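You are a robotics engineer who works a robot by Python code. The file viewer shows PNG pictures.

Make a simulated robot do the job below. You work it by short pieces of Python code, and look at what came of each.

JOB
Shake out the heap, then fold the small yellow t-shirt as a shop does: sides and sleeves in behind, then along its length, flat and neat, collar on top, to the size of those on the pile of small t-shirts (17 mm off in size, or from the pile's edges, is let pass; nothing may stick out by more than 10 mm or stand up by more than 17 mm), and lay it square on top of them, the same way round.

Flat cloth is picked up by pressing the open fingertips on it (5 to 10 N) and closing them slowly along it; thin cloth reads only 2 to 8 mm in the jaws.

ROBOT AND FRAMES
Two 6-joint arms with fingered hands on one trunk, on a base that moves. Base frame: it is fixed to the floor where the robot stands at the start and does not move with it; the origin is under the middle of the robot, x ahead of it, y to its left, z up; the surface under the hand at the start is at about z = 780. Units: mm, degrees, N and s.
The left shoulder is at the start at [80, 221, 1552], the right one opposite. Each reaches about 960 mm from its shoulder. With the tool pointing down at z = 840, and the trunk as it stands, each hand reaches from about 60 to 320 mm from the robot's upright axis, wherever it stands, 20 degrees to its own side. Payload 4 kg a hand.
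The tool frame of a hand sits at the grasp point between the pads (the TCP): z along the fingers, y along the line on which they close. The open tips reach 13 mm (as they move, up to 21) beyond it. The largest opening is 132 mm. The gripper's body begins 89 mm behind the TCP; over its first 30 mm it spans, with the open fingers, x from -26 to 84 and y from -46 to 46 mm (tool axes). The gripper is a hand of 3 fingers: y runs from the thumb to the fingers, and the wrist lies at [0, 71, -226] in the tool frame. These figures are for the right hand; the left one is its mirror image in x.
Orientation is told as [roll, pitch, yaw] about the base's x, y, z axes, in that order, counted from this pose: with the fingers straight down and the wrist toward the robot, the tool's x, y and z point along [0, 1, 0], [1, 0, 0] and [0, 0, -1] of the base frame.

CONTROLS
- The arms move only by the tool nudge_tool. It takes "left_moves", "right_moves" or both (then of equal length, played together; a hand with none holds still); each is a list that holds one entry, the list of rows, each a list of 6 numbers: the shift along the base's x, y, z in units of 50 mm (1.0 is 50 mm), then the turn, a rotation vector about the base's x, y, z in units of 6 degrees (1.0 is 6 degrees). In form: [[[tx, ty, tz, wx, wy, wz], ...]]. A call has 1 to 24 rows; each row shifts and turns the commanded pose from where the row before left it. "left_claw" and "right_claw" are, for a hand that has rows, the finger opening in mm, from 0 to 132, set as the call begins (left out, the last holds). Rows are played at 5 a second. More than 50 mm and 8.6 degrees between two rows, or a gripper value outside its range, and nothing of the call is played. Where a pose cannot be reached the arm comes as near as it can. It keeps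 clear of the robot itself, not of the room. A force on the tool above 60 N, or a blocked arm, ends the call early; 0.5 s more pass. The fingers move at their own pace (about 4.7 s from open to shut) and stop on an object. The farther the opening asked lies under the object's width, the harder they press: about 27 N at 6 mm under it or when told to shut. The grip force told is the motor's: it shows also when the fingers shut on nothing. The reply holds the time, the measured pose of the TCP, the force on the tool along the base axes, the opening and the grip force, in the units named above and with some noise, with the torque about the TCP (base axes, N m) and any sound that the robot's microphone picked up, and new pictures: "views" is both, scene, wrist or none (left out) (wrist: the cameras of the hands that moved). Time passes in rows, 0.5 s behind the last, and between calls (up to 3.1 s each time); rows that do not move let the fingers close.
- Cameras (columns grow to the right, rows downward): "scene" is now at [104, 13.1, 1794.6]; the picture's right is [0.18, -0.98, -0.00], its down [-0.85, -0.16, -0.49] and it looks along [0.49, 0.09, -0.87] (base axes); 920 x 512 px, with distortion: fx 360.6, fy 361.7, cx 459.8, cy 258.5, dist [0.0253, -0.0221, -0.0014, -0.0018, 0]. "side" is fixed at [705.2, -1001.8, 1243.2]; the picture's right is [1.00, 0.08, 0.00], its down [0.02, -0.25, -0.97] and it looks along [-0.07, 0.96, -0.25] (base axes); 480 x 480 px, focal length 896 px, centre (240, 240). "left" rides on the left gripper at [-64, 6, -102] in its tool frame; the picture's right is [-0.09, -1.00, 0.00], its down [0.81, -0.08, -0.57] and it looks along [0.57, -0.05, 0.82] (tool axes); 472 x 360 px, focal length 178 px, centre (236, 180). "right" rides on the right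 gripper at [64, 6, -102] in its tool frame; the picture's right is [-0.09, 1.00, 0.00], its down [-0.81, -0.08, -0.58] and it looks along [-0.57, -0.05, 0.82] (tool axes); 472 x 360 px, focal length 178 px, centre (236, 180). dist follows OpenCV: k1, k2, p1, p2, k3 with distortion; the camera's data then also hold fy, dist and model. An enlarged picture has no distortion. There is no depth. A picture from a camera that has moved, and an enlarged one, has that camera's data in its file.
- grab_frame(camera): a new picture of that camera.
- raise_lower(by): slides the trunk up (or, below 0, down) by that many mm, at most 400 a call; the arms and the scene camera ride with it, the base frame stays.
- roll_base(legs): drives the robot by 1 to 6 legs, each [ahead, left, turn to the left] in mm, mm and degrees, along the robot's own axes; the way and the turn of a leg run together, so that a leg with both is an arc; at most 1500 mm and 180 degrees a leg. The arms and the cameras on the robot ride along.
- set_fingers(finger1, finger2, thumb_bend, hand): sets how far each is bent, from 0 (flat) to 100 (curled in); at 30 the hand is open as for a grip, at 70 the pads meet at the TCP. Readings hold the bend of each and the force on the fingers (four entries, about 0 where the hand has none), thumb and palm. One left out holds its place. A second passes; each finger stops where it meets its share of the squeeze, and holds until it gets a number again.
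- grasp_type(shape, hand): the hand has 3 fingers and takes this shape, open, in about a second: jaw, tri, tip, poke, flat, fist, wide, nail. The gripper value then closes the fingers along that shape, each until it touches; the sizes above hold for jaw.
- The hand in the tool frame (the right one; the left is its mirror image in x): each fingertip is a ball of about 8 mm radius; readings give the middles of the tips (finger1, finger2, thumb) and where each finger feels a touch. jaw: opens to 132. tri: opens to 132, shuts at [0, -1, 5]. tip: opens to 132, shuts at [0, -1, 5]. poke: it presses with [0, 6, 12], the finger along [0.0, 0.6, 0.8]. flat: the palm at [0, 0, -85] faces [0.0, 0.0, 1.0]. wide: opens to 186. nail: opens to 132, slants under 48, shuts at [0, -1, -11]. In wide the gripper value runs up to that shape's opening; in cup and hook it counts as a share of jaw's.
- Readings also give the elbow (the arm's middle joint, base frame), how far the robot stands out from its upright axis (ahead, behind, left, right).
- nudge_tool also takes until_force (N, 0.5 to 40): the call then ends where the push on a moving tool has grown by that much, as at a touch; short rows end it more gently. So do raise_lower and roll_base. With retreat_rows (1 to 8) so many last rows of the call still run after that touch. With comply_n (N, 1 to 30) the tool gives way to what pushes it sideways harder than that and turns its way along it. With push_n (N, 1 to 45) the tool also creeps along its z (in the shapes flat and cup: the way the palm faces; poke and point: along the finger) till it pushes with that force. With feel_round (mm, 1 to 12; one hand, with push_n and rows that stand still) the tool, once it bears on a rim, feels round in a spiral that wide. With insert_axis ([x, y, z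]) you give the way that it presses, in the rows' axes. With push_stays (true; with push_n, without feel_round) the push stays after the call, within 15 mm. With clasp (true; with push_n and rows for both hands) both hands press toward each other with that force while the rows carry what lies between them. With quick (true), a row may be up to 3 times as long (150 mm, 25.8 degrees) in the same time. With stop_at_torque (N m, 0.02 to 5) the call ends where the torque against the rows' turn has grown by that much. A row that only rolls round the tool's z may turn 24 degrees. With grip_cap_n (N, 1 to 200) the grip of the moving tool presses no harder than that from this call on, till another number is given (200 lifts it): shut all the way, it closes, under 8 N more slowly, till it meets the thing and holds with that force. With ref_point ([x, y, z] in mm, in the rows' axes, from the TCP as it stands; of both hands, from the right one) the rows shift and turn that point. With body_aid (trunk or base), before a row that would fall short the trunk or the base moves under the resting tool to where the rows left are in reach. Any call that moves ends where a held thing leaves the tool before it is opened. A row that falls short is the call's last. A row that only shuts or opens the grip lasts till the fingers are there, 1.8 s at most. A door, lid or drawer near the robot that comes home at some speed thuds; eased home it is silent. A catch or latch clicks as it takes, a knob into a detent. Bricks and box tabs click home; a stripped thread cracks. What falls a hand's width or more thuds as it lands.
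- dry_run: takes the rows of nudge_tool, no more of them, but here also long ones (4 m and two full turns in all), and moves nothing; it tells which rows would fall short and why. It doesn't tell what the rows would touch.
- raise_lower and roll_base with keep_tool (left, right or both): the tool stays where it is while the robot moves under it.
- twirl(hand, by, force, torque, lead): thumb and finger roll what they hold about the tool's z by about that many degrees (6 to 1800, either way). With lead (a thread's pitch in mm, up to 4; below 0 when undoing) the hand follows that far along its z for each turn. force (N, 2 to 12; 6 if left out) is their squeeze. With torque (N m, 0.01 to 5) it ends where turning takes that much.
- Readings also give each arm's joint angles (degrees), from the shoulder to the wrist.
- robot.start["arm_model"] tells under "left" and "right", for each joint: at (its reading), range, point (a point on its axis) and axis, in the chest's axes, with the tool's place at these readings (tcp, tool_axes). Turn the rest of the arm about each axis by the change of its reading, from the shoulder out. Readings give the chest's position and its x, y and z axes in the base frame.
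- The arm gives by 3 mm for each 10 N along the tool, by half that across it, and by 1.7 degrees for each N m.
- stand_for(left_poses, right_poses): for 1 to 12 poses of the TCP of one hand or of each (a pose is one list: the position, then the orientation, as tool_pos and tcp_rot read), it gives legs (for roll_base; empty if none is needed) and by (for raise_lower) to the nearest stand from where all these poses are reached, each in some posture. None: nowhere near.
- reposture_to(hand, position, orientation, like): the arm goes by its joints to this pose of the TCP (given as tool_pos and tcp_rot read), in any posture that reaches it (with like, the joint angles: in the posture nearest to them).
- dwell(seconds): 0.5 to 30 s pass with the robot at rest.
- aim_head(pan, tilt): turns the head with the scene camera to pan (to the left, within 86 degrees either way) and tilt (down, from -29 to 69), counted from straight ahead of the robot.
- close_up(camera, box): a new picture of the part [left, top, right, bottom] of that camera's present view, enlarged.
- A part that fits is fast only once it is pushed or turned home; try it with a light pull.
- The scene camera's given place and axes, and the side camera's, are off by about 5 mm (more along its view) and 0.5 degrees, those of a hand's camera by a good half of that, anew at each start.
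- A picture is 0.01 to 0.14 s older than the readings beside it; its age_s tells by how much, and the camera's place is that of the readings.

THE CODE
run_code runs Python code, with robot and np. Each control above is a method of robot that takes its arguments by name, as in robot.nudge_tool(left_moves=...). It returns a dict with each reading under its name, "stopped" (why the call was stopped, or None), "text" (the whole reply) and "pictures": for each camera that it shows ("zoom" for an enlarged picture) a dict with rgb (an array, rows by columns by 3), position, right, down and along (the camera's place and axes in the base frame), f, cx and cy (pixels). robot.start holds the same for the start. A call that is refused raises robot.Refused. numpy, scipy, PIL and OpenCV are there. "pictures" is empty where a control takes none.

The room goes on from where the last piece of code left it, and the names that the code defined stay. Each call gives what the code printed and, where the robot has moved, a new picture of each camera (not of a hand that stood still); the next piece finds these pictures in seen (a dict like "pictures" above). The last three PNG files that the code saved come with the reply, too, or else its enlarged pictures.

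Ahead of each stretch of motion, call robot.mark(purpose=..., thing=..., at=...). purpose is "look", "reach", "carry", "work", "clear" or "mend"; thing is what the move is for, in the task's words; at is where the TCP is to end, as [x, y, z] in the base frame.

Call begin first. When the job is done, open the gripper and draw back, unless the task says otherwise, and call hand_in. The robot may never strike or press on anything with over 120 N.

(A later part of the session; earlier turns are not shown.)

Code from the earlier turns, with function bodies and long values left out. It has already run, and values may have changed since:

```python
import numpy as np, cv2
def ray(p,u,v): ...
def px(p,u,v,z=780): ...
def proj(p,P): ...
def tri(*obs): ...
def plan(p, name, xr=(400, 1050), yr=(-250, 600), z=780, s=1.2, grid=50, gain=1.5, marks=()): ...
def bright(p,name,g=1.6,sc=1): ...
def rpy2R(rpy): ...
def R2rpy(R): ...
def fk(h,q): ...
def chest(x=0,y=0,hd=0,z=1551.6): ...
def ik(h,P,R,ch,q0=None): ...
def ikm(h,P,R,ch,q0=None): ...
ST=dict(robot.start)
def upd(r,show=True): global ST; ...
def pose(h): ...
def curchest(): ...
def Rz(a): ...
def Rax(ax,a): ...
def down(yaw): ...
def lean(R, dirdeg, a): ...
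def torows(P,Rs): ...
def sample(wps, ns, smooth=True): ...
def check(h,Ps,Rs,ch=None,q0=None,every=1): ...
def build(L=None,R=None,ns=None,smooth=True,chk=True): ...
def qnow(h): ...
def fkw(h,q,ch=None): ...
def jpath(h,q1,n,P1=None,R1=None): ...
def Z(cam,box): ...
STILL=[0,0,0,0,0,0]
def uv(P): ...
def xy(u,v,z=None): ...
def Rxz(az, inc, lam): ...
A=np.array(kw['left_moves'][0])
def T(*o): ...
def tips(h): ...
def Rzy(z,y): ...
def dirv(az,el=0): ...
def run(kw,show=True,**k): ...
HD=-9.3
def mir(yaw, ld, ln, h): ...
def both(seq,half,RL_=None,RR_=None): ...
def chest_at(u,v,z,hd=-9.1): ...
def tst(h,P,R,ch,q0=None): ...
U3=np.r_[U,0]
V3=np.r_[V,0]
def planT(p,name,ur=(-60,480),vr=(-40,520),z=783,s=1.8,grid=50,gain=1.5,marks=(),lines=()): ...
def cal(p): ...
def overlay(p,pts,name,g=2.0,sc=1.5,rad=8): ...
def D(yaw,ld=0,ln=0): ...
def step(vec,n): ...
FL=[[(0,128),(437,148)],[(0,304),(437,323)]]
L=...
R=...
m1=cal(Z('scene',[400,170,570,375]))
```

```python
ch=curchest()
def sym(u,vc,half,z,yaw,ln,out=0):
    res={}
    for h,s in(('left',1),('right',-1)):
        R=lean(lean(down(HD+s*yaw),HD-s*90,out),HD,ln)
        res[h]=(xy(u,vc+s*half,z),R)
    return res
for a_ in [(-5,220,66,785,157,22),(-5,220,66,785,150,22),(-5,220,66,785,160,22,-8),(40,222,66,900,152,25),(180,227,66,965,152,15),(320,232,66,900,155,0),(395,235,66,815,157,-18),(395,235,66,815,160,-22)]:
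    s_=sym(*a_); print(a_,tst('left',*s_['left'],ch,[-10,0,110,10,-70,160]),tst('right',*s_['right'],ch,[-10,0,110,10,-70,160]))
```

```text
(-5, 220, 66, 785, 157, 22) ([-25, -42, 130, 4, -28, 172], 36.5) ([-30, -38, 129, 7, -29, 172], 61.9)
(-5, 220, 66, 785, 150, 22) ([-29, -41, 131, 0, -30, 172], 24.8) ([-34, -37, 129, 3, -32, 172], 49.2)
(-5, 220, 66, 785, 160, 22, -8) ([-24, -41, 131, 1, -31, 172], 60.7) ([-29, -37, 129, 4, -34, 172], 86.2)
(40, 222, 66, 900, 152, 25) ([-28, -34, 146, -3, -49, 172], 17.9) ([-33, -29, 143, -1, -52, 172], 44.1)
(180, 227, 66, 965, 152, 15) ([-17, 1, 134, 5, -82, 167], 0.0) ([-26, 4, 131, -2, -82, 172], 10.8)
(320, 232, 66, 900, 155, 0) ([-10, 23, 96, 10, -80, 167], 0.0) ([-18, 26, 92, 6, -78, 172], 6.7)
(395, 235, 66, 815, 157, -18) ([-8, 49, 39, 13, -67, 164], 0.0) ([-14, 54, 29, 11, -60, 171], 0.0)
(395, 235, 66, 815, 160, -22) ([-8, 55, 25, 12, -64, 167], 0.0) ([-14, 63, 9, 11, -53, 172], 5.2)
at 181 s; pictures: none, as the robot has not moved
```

```python
ch=curchest()
def best(h,P,R,ch,q7): 
    q,e,_=ik(h,P,R,ch,[-10,0,110,0,-70,q7]); return np.round(q).astype(int).tolist(),round(e,1)
for bu in (0,-60):
  ch=(curchest()[0]+bu*U3,curchest()[1])
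  print('base',bu)
  for ln in (0,18):
    for y in (-125,-135,-145): print(' R hem',ln,y,best('right',xy(0,154,792),D(y,0,ln),ch,160))
    print(' L hem',ln,best('left',xy(0,286,792),D(180,0,ln),ch,-160))
  for ln in (-10,-20):
    print(' far',ln,best('right',xy(410,170,815),D(-155,0,ln),ch,160),best('left',xy(410,302,815),D(180,0,ln),ch,-160))
AX=dirv(63.2);NX=dirv(153.2)
for bx,by,bh,bz in [(250,75,35,1321),(250,75,25,1321),(235,60,30,1280)]:
    ch=(np.array([bx,by,bz]),Rz(bh)); print('carry base',bx,by,bh,bz)
    print('  pinch',best('right',xy(222,166,795),D(-160,0,12),ch,160),best('left',xy(222,290,795),D(180,0,12),ch,-160))
    c=np.array([926.5,446.5,850])-12*AX
    print('  place',best('right',c-62*NX,lean(down(228),243,15),ch,160),best('left',c+62*NX,lean(down(243),243,15),ch,-160))
    c=np.array([820,235,1060])
    print('  hang',best('right',c-62*NX,lean(down(235),63,15),ch,160),best('left',c+62*NX,lean(down(243),63,15),ch,-160))
```

```text
base 0
 R hem 0 -125 ([-32, -23, 128, 15, -69, 157], 0.0)
 R hem 0 -135 ([-35, -23, 129, 7, -66, 170], 0.0)
 R hem 0 -145 ([-31, -24, 129, 8, -65, 172], 22.3)
 L hem 0 ([-38, -26, 131, -24, -73, -142], 0.0)
 R hem 18 -125 ([-44, -32, 130, -3, -46, 165], 0.0)
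 R hem 18 -135 ([-42, -33, 130, -4, -44, 172], 13.5)
 R hem 18 -145 ([-36, -34, 130, 1, -41, 172], 34.6)
 L hem 18 ([-52, -34, 130, -49, -62, -117], 0.0)
 far -10 ([-15, 48, 41, 10, -58, 169], 0.0) ([-11, 43, 49, -6, -63, -168], 0.0)
 far -20 ([-14, 62, 12, 14, -53, 166], 9.5) ([-10, 62, 12, -4, -55, -169], 0.2)
base -60
 R hem 0 -125 ([-26, -14, 122, 19, -73, 151], 0.0)
 R hem 0 -135 ([-28, -15, 123, 11, -69, 163], 0.0)
 R hem 0 -145 ([-28, -15, 123, 6, -68, 172], 8.2)
 L hem 0 ([-30, -18, 125, -19, -72, -150], 0.0)
 R hem 18 -125 ([-33, -24, 126, 9, -50, 151], 0.0)
 R hem 18 -135 ([-36, -25, 125, -3, -47, 168], 0.0)
 R hem 18 -145 ([-33, -25, 125, -2, -45, 172], 17.9)
 L hem 18 ([-39, -27, 126, -40, -55, -131], 0.0)
 far -10 ([-13, 62, 12, 13, -41, 163], 22.3) ([-10, 62, 12, -7, -42, -167], 12.7)
 far -20 ([-13, 63, 12, 15, -46, 164], 46.5) ([-9, 63, 12, -4, -48, -169], 37.4)
carry base 250 75 35 1321
  pinch ([39, -37, 134, 12, -47, 159], 0.0) ([-63, 16, 86, -19, -52, -156], 0.0)
  place ([-7, 65, 12, 0, -49, 172], 13.8) ([-22, 65, 12, -22, -61, -122], 8.5)
  hang ([11, 24, 123, 27, -96, 165], 0.0) ([-51, 39, 94, -56, -106, -131], 0.0)
carry base 250 75 25 1321
  pinch ([20, -32, 131, 2, -48, 172], 2.0) ([-56, 11, 92, -21, -55, -153], 0.0)
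  place ([-17, 65, 12, 0, -44, 172], 40.0) ([-12, 50, 43, -19, -77, -128], 0.0)
  hang ([-1, 28, 116, 25, -92, 165], 0.0) ([-43, 35, 102, -59, -109, -134], 0.0)
carry base 235 60 30 1280
  pinch ([25, -31, 138, 2, -56, 172], 2.6) ([-57, 15, 93, -16, -59, -160], 0.0)
  place ([-12, 69, 12, 0, -48, 172], 32.3) ([-16, 65, 20, -20, -69, -126], 0.0)
  hang ([4, 33, 116, 25, -98, 167], 0.0) ([-45, 42, 96, -57, -108, -137], 0.0)
at 181 s; pictures: none, as the robot has not moved
```

```python
robot.mark(purpose='reach',thing='hem corners of the yellow t-shirt',at=list(xy(2,284,798)))
L=[(xy(140,290,830),D(90)),(xy(170,380,885),D(55,0,22)),(xy(190,400,895),D(-10,0,40)),(xy(150,390,890),D(-80,0,22)),(xy(70,330,860),D(-140,0,8)),(xy(5,286,835),D(-180,0,5))]
R=[(xy(115,158,830),D(-90)),(xy(90,130,850),D(-100)),(xy(60,110,855),D(-110)),(xy(35,110,855),D(-120)),(xy(15,125,850),D(-128,45,3)),(xy(7,140,835),D(-133,45,4))]
kw=build(L=L,R=R,ns=[2,4,5,5,4,4])
print(robot.dry_run(**kw)['text'])
```

```text
left rows 24 max step 34 mm 15.4 deg ikerr 41.7 qend [ -40.  -27.  137.  -28.  -75. -141.]
right rows 24 max step 17 mm 2.5 deg ikerr 0.0 qend [-29. -25. 136.  13. -69. 163.]
left hand would fall short: row 5, 6, 7, 8, 9, 10, 11, 12, 13, 14, 15, 16, 17, 18, 19, 20, 21, 22, 23, 24 (row 5: joint 5 at its end (1 is at the shoulder); short by 27.0 mm and 8.0 degrees; another posture of the arm reaches the last pose; with body_aid the robot looks for a place from which the rows are in reach)
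left fingertips at the last pose, as now bent (base frame): [[509.0, 96.0, 832.0], [506.0, 73.0, 832.0], [506.0, 85.0, 835.0]]
right fingertips at the last pose, as now bent (base frame): [[493.0, -70.0, 832.0], [478.0, -51.0, 832.0], [486.0, -60.0, 835.0]]
at 181 s; pictures: scene, side
```

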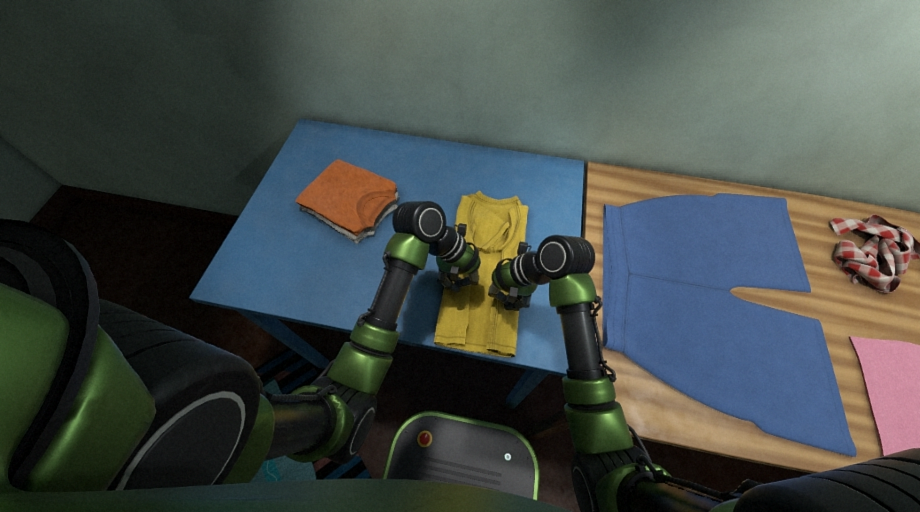

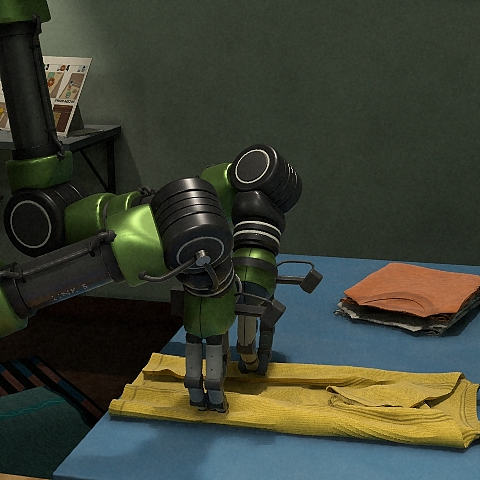

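```python
ch=curchest()
qa,_,_=ik('left',xy(140,292,835),D(90),ch,qnow('left'))
qb,e,_=ik('left',xy(5,286,840),D(180,0,5),ch,[-40,-27,137,-28,-75,-141]);print(qa,qb,e)
n=21;Ps=[pose('left')[0],xy(140,285,818)];Rs=[pose('left')[1],D(90)]
for i in range(n+1):
    s=i/n; p,R,pts=fkw('left',qa+(qb-qa)*s,ch); Ps.append(p);Rs.append(R)
Ps=np.array(Ps);Rs=np.array(Rs)
print(np.c_[[uv(p) for p in Ps],Ps[:,2],Rs[:,:,2]*100][::2])
PR_,RR_=sample([pose('right')]+R,[2,4,5,4,4,4])
kw=dict(left_moves=[torows(Ps,Rs)],right_moves=[torows(PR_,RR_)])
A=np.array(kw['left_moves'][0]);print(len(A),np.linalg.norm(A[:,:3],axis=1).max()*50,np.linalg.norm(A[:,3:],axis=1).max()*6)
```

```text
[  -8.2    2.7  112.4   41.2 -104.4  112.3] [ -40.4  -26.4  137.8  -27.9  -75.8 -141.9] 5.478480335355353e-13
[[ 139.9  281.   799.9   -0.6   -0.4 -100. ]
 [ 140.1  292.1  835.    -0.    -0.  -100. ]
 [ 168.6  289.   832.1   31.1   -0.6  -95.1]
 [ 190.2  275.5  842.1   56.    -9.4  -82.3]
 [ 198.9  252.   858.9   70.6  -25.3  -66.1]
 [ 191.1  222.1  875.3   72.5  -45.3  -51.9]
 [ 166.8  192.7  884.8   62.6  -64.3  -44.2]
 [ 130.   171.5  883.6   44.3  -77.2  -45.6]
 [  87.6  165.9  872.2   23.5  -79.5  -56. ]
 [  48.2  179.9  855.1    6.4  -69.1  -72. ]
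 [  19.2  213.1  840.1   -1.6  -46.9  -88.3]
 [   5.7  260.1  835.8    2.3  -17.2  -98.5]]
Traceback (most recent call last):
  File "code79", line 10, in <module>
    PR_,RR_=sample([pose('right')]+R,[2,4,5,4,4,4])
                   ~~~~~~~~~~~~~~~^~
ValueError: setting an array element with a sequence. The requested array has an inhomogeneous shape after 3 dimensions. The detected shape was (1, 2, 3) + inhomogeneous part.
at 181 s; pictures: none, as the robot has not moved
```

```python
Pw=[(pose('left')[0],Rs[0]),(xy(140,292,835),Rs[2]),(xy(200,330,880),Rs[8]),(xy(140,310,890),Rs[14]),(xy(45,295,865),Rs[19]),(xy(5,286,838),Rs[23])]
Ps2,_=sample(Pw,[2,6,6,5,4])
Rw=[(xy(115,158,830),D(-90)),(xy(90,120,850),D(-100)),(xy(60,95,855),D(-110)),(xy(35,100,855),D(-120)),(xy(15,122,850),D(-128,45,3)),(xy(7,140,835),D(-133,45,4))]
PR_,RR_=sample([pose('right')]+Rw,[2,4,5,4,4,4])
kw=dict(left_moves=[torows(Ps2,Rs)],right_moves=[torows(PR_,RR_)])
A=np.array(kw['left_moves'][0]);print(len(A),np.linalg.norm(A[:,:3],axis=1).max()*50,np.linalg.norm(A[:,3:],axis=1).max()*6, check('left',Ps2,Rs)[0])
r=run(kw,quick=True,left_claw=36,right_claw=36)
m1=cal(Z('scene',[400,170,570,375]));_=planT(m1,'a.png',z=788,ur=(-30,460),vr=(70,390),s=2.1,grid=20,lines=FL)
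_=planT(robot.grab_frame(camera='left')['pictures']['left'],'b.png',ur=(-50,110),vr=(180,360),z=784,s=4,grid=20,gain=1.5)
_=planT(robot.grab_frame(camera='right')['pictures']['right'],'c.png',ur=(-50,110),vr=(70,250),z=784,s=4,grid=20,gain=2)
```

```text
23 22.837647367556833 14.373148362966678 2.2555697003127103e-12
t 185.8 stopped None base [182.1, 45.1, -8.8] chest z 1321.3
  left [508.0, 85.0, 838.2] [-0.2, 5.2, 171.0] F [-0.5, -0.5, -0.5] w 35.2 g 0.1 q [-41.7, -26.9, 0.0, 137.9, -29.2, -76.0, -140.4]
  right [485.8, -59.5, 835.4] [0.2, 4.0, -142.2] F [-0.5, 0.0, -0.2] w 36.0 g 0.0 q [-30.0, -25.3, 0.0, 136.7, 12.1, -69.0, 163.4]
at 186 s; pictures: scene, right, left, side, a.png, b.png, c.png
```

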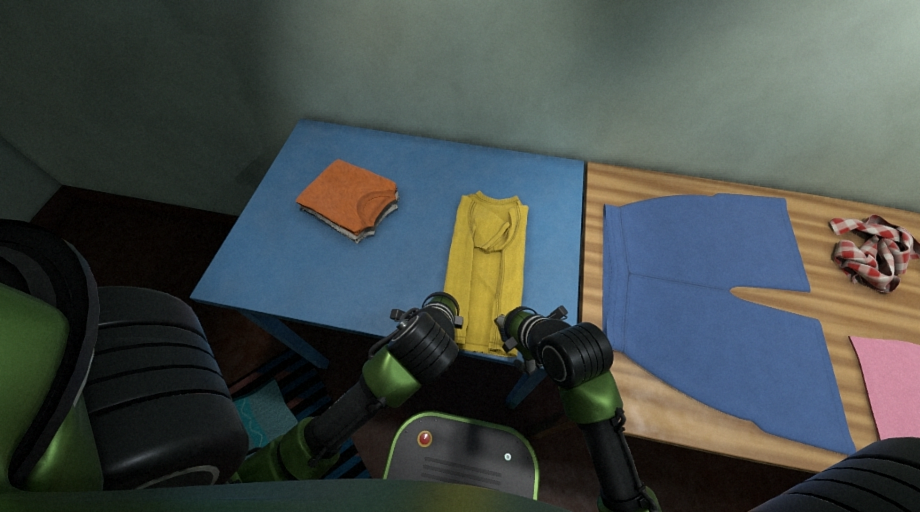

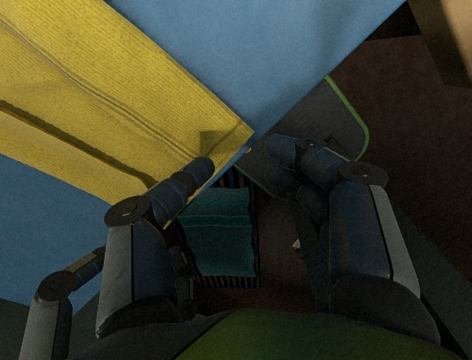

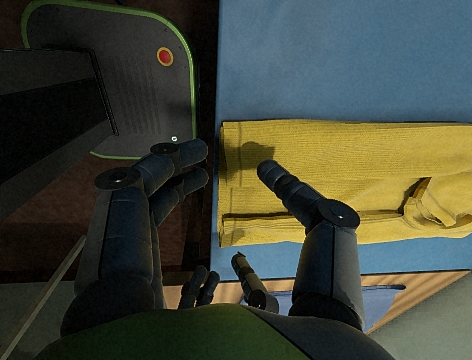

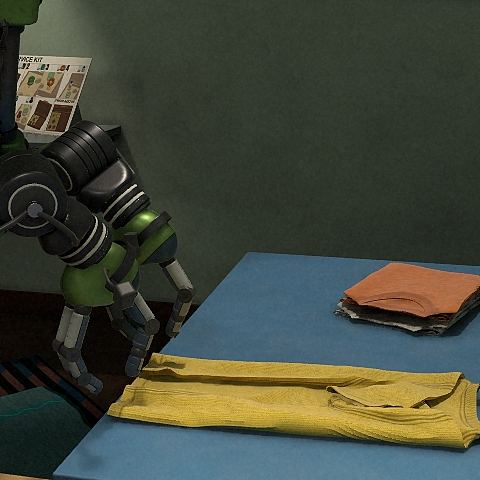

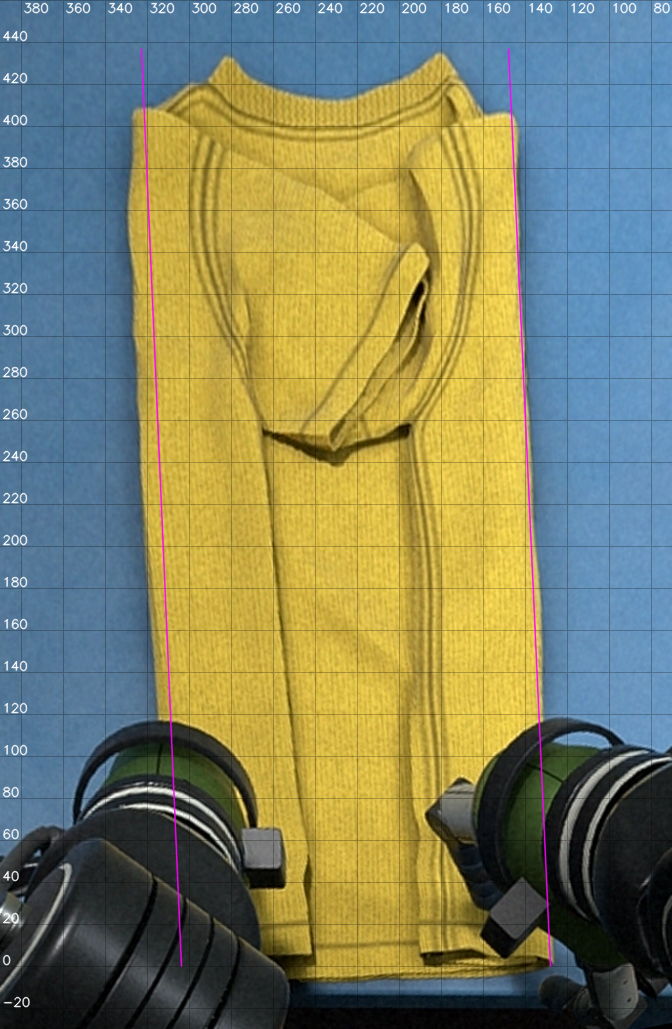

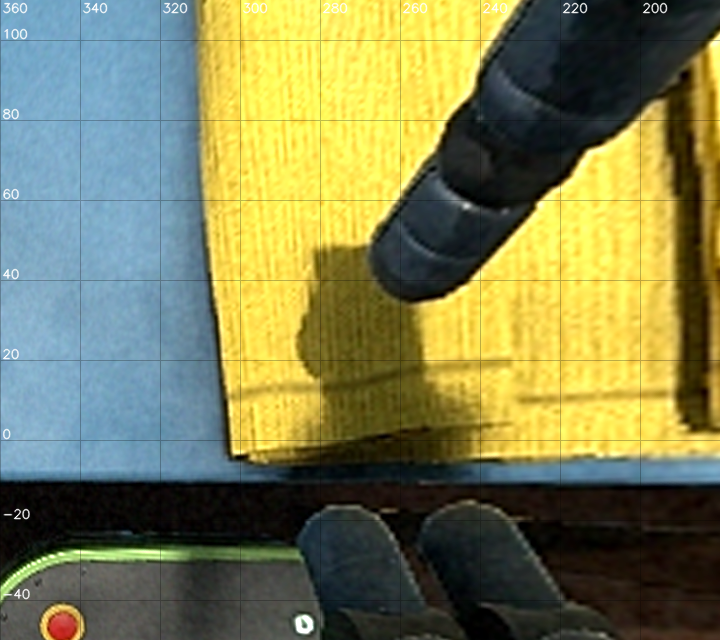

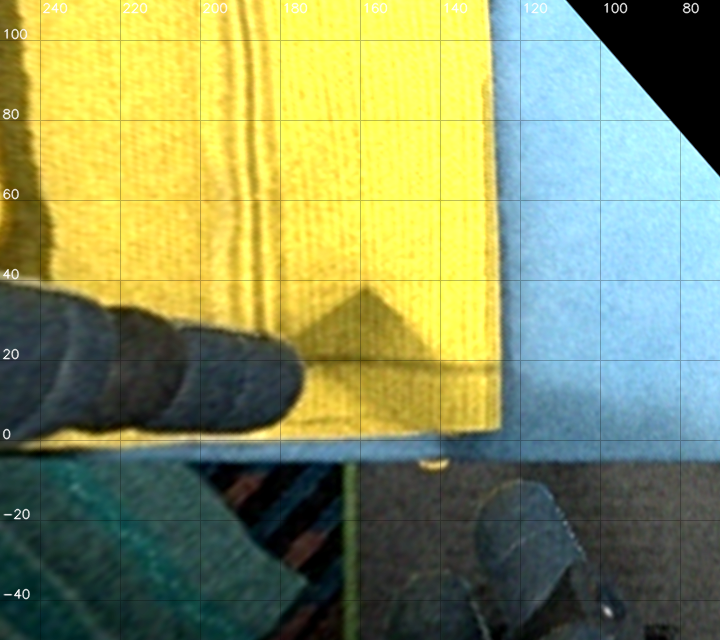

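```python
L=[(xy(3,279,815),D(180,0,5)),(xy(3,279,802),D(180,0,5))]
R=[(xy(12,135,815),D(-135,45,4)),(xy(12,135,802),D(-135,45,4))]
r=run(build(L=L,R=R,ns=[3,2]))
r=upd(robot.nudge_tool(left_moves=[[STILL]*4],right_moves=[[STILL]*4],push_n=6,views='wrist'))
bright(r['pictures']['left'],'c.png',1.7,1.6)
dg=(U3+V3)/np.sqrt(2)
r=upd(robot.nudge_tool(left_moves=[step(17*U3,5)+[STILL]*3],right_moves=[step(17*dg,5)+[STILL]*3],left_claw=0,right_claw=0,push_n=6))
print(r['left_fingertips'],r['right_fingertips'])
bright(Z('right',[170,90,310,220]),'a.png',2.4,1.6);bright(Z('left',[170,90,310,220]),'b.png',2,1.6)
```

```text
left rows 5 max step 9 mm 0.1 deg ikerr 0.0 qend [ -42.  -27.  132.  -30.  -71. -137.]
right rows 5 max step 8 mm 0.7 deg ikerr 0.0 qend [-28. -26. 131.  13. -63. 162.]
t 188.2 stopped None base [182.1, 45.1, -8.8] chest z 1321.3
  left [505.4, 77.3, 801.7] [0.0, 5.0, 170.7] F [-0.8, 0.0, -0.3] w 35.2 g 0.1 q [-43.2, -27.5, 0.0, 132.1, -30.6, -71.0, -136.0]
  right [491.1, -65.3, 801.8] [-0.3, 4.1, -144.2] F [0.2, 0.0, 0.1] w 36.0 g 0.0 q [-28.3, -26.2, 0.0, 131.5, 13.0, -63.0, 162.3]
t 189.6 stopped None base [182.1, 45.1, -8.8] chest z 1321.5
  left [506.0, 77.1, 794.5] [0.1, 5.0, 170.7] F [-0.3, 0.2, 4.4] w 35.7 g 0.0 q [-42.9, -27.6, 0.0, 130.9, -30.5, -69.7, -135.5]
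  right [491.2, -64.7, 795.7] [-0.1, 4.1, -144.2] F [-1.4, -1.0, 5.4] w 36.7 g 0.1 q [-28.5, -26.2, 0.0, 130.5, 12.8, -61.9, 162.2]
t 191.8 stopped None base [182.2, 45.2, -8.8] chest z 1321.3
  left [522.0, 74.2, 796.7] [0.2, 4.7, 170.7] F [-5.6, 0.2, 4.8] w 15.0 g 24.6 q [-39.7, -25.2, 0.0, 129.9, -28.2, -69.6, -139.2]
  right [505.5, -53.8, 796.4] [-0.2, 4.5, -144.1] F [0.4, 1.5, 5.0] w 3.2 g 26.6 q [-29.6, -23.5, 0.0, 128.8, 12.1, -62.3, 163.5]
[[-11.7, 28.7, 5.5], [11.2, 29.6, 6.3], [-0.9, -4.5, 3.0]] [[12.2, 6.2, 7.4], [-11.8, 21.5, 4.3], [-0.5, -7.0, 4.1]]
at 192 s; pictures: scene, right, left, side, c.png, a.png, b.png
```

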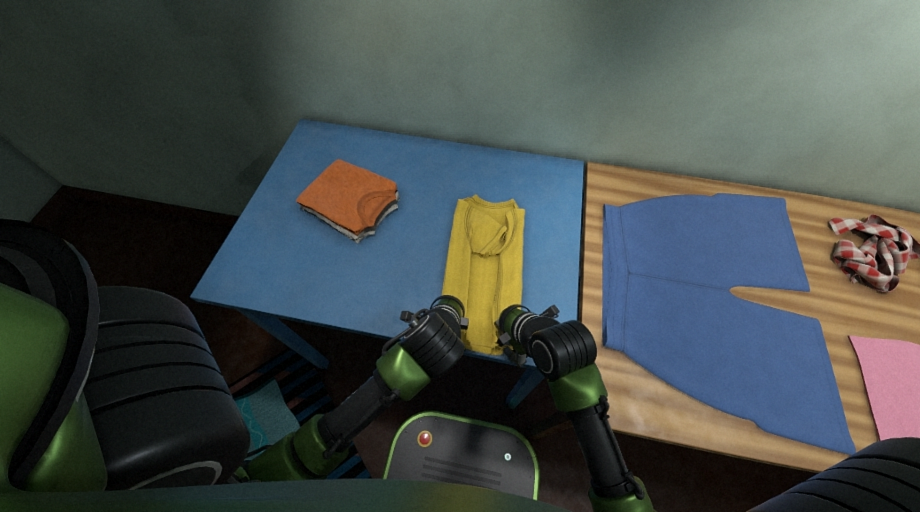

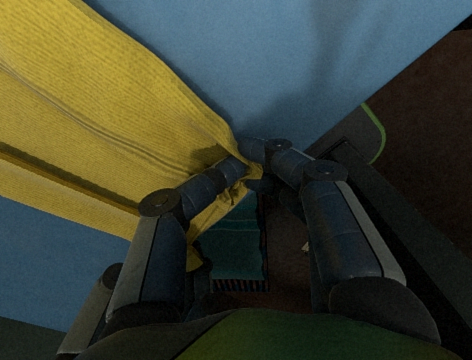

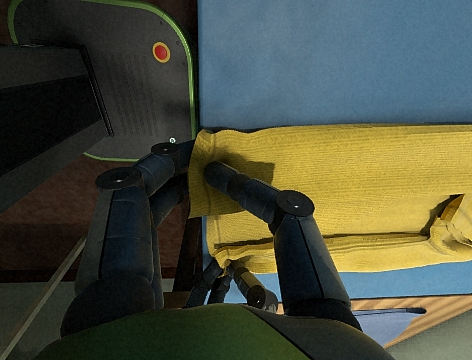

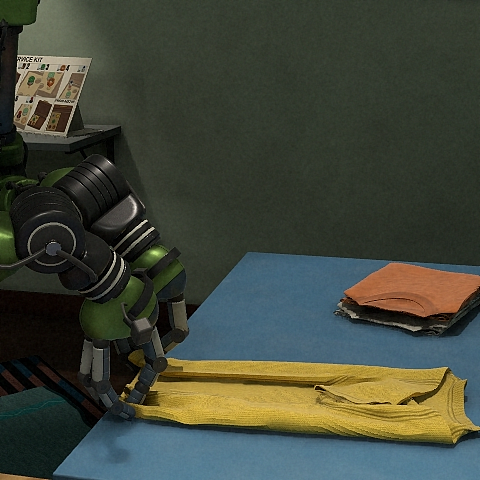

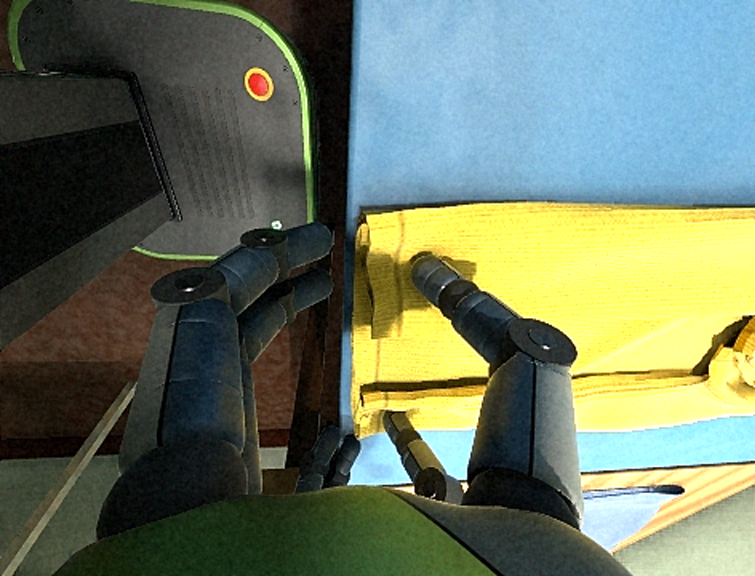

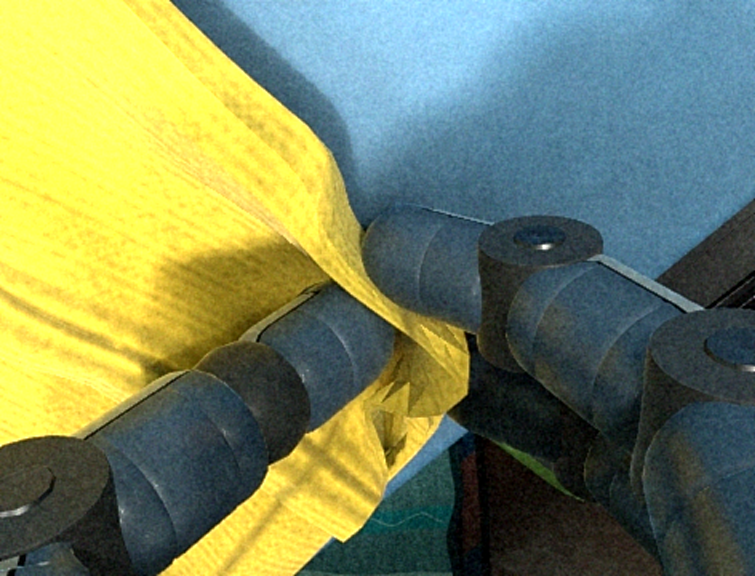

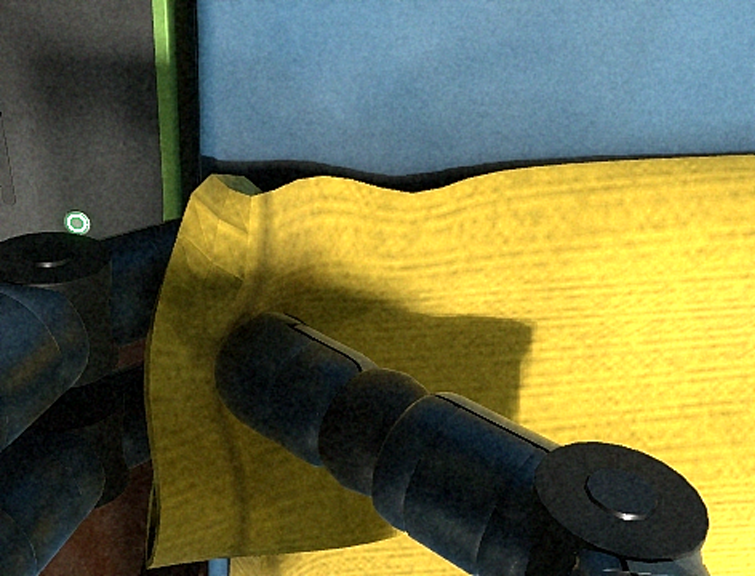

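```python
print(ST.keys())
for h in ['left','right']:
    print(h, pose(h)[0], tips(h))
a=Z('side',[60,300,480,480]); bright(a,'a.png',1.3,1)
b=robot.grab_frame(camera='left')['pictures']['left']; bright(b,'b.png',1.3,2)
c=cal(Z('scene',[400,170,570,375])); bright(c,'c.png',1.2,1)
```

```text
dict_keys(['stopped', 'text', 'clock', 'left_tool_pos', 'left_tcp_rot', 'left_contact_force', 'left_torque', 'left_width', 'left_grasp_force', 'left_shape', 'left_bend', 'left_finger forces', 'left_fingertips', 'left_joint angles', 'left_elbow', 'right_tool_pos', 'right_tcp_rot', 'right_contact_force', 'right_torque', 'right_width', 'right_grasp_force', 'right_shape', 'right_bend', 'right_finger forces', 'right_fingertips', 'right_joint angles', 'right_elbow', 'trunk travel left (down, up)', 'robot x, y, heading', 'stands out', 'chest position', 'chest axes', 'head pan, tilt', 'pictures', 'arm_model', "left joints allow a turn about the tool's z of", "right joints allow a turn about the tool's z of", 'stopped in row 6 (left hand)', 'left_mean force', 'right_mean force', 'right_touch', 'left_touch'])
left [522.   74.2 796.7] [[496.1  90.3 788.8]
 [491.6  67.8 788. ]
 [526.8  74.3 794.1]]
right [505.5 -53.8 796.4] [[508.1 -66.9 788.5]
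 [481.5 -56.6 790.5]
 [511.1 -49.1 792.9]]
at 193 s; pictures: a.png, b.png, c.png
```

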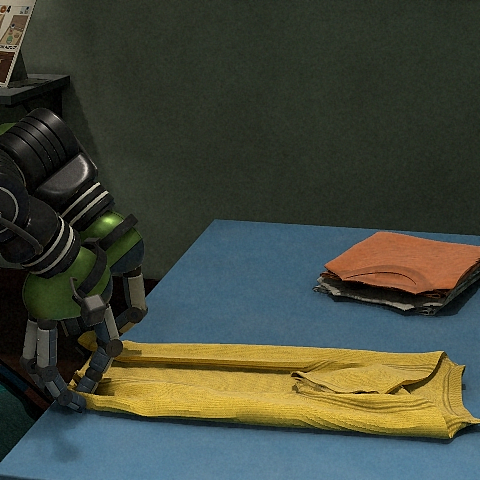

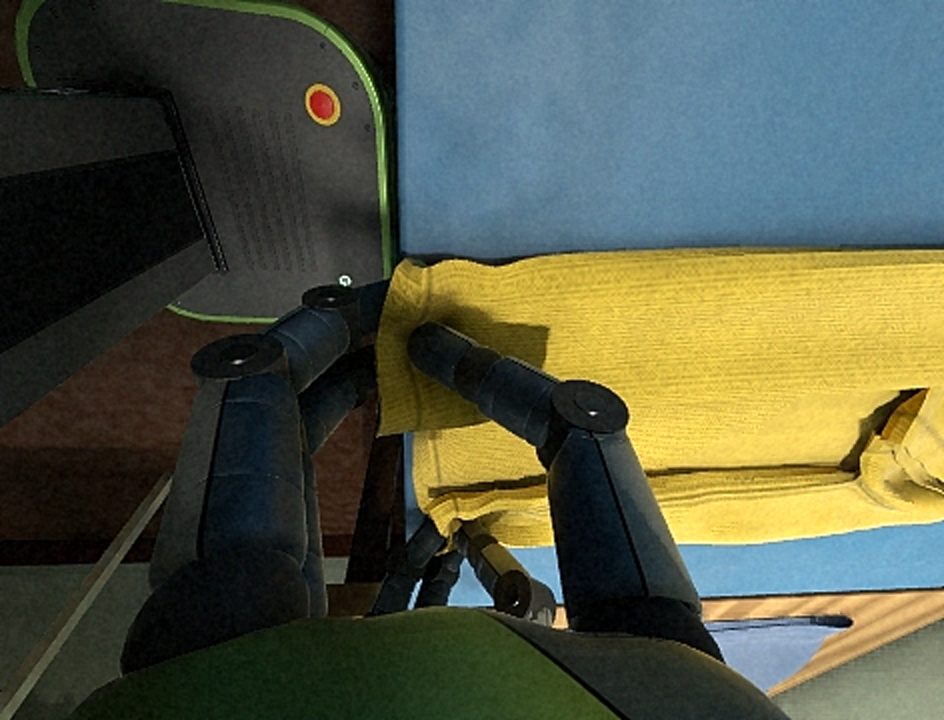

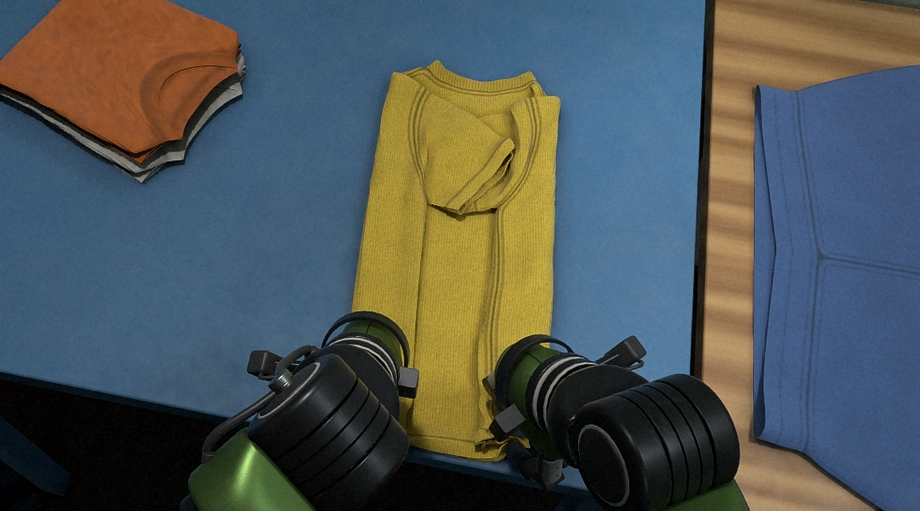

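```python
P,R=pose('left')
tg=P-5*U3
robot.mark(purpose='reach',thing='hem of the yellow t-shirt',at=[float(x) for x in tg])
kw=build(L=[(tg,D(180,0,-5))],ns=[4])
kw['left_moves'][0]+=[[0,0,0,0,0,0]]*4
r=run(kw,left_claw=0,push_n=4,views='wrist')
print(tips('left'), ST['left_fingertips'], ST['right_fingertips'])
bright(r['pictures']['left'] if r else seen['left'],'b.png',1.3,2)
```

```text
left rows 4 max step 1 mm 2.4 deg ikerr 0.0 qend [ -34.  -20.  128.  -19.  -79. -148.]
t 194.4 stopped None base [182.2, 45.2, -8.8] chest z 1321.4
  left [517.8, 75.0, 791.1] [0.0, -5.0, 170.9] F [-1.6, -0.1, 4.7] w 11.6 g 27.2 q [-34.8, -20.5, 0.0, 127.7, -19.5, -78.0, -146.3]
  right [505.4, -54.0, 795.7] [-0.2, 4.3, -144.1] F [-1.1, 1.1, 4.9] w 2.2 g 26.8 q [-29.7, -23.5, 0.0, 128.7, 12.0, -62.4, 163.6]
[[496.   91.  788.1]
 [491.1  66.8 788.4]
 [508.7  77.2 797.2]] [[-12.4, 23.7, 5.1], [12.3, 24.7, 4.9], [-0.7, 9.8, -5.3]] [[12.3, 7.4, 5.2], [-11.6, 9.7, 1.8], [-0.3, -4.2, 2.3]]
at 194 s; pictures: scene, left, side, b.png
```

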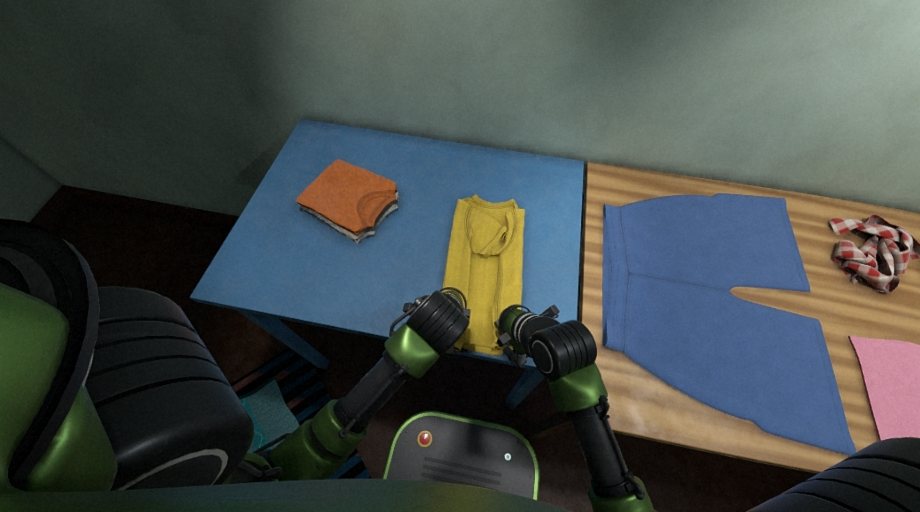

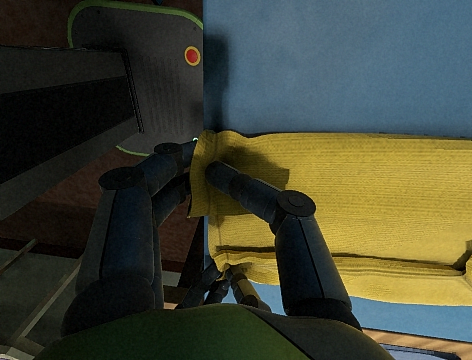

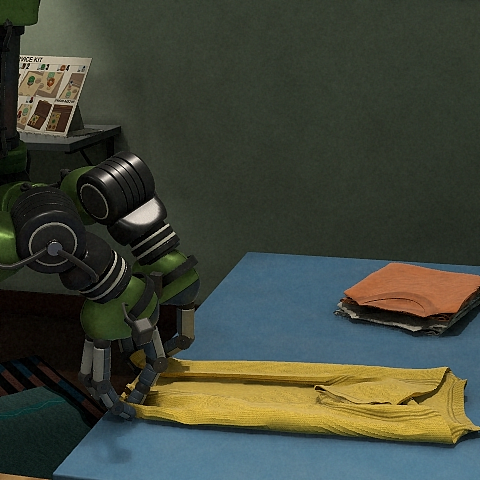

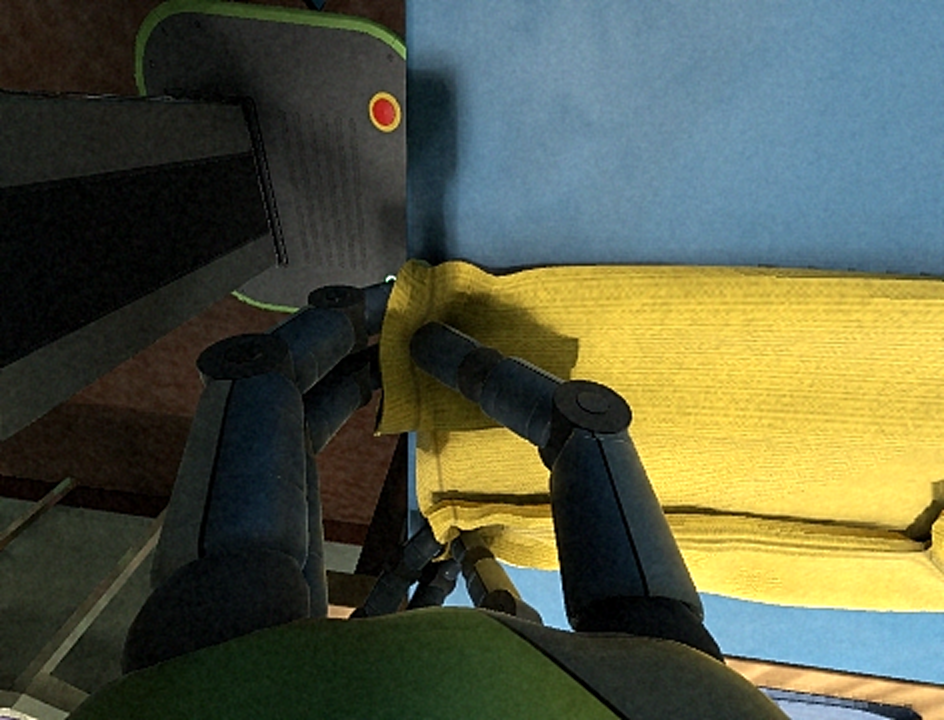

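```python
print(ST['left_finger forces'],ST['right_finger forces'],ST.get('left_touch'))
print(uv(pose('left')[0]),uv(pose('right')[0]))
c=cal(Z('scene',[400,170,570,375]))
planT(c,'c.png',ur=(-60,480),vr=(60,400),z=785,s=1.9,gain=1.3)
```

```text
[1.4, 0.5, 0.1, 0.1, 0.1, 0.1] [1.8, 0.0, 0.0, 0.0, 0.0, 0.0] [[-10.0, 22.7, 13.6], [13.9, 23.4, 13.7], None]
[ 16.  277.8] [ 24.7 148.5]
at 194 s; pictures: c.png
```

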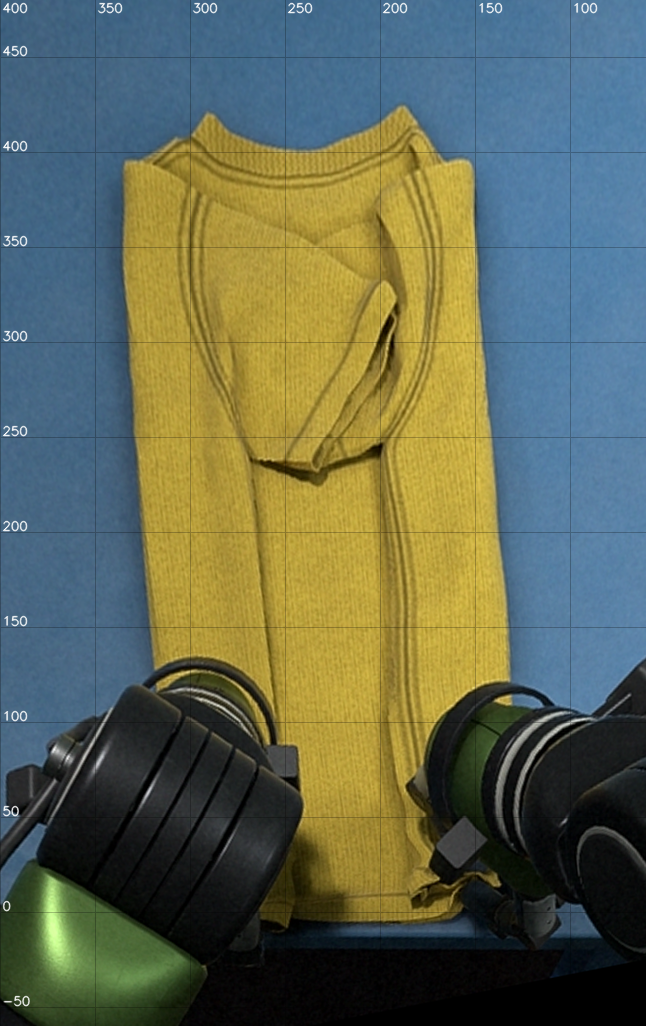

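```python
robot.mark(purpose='work',thing='fold the yellow t-shirt along its length',at=[float(x) for x in xy(385,240,822)])
kw=build(L=[(xy(18,278,826),D(180,0,-2))],R=[(xy(27,150,826),D(-137,45,3))],ns=[4])
for k in kw: kw[k][0]+=[[0,0,0,0,0,0]]*2
r=run(kw,views='wrist')
print(ST['left_fingertips'], ST['right_fingertips'])
a=Z('side',[60,300,300,480]); bright(a,'a.png',1.4,1.5)
bright(robot.grab_frame(camera='left')['pictures']['left'],'b.png',1.3,2)
bright(robot.grab_frame(camera='right')['pictures']['right'],'c.png',1.3,2)
```

```text
left rows 4 max step 9 mm 0.8 deg ikerr 0.0 qend [ -35.  -20.  133.  -21.  -81. -148.]
right rows 4 max step 8 mm 0.6 deg ikerr 0.0 qend [-30. -20. 132.   9. -69. 168.]
t 196.1 stopped None base [182.1, 45.1, -8.8] chest z 1321.3
  left [520.7, 75.0, 824.2] [-0.1, -1.9, 170.7] F [-0.7, -0.6, -1.1] w 10.0 g 26.9 q [-36.1, -20.7, 0.0, 133.1, -21.4, -80.6, -146.9]
  right [507.9, -53.6, 823.8] [0.0, 2.9, -146.4] F [-0.1, 0.0, -0.1] w 2.0 g 27.1 q [-31.0, -21.3, 0.0, 132.4, 8.4, -69.0, 168.5]
[[-12.3, 22.3, 5.0], [12.0, 23.1, 4.5], [0.3, 8.1, -4.0]] [[12.3, 7.4, 5.2], [-11.6, 9.7, 1.8], [-0.3, -4.2, 2.3]]
at 196 s; pictures: scene, right, left, side, a.png, b.png, c.png
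```

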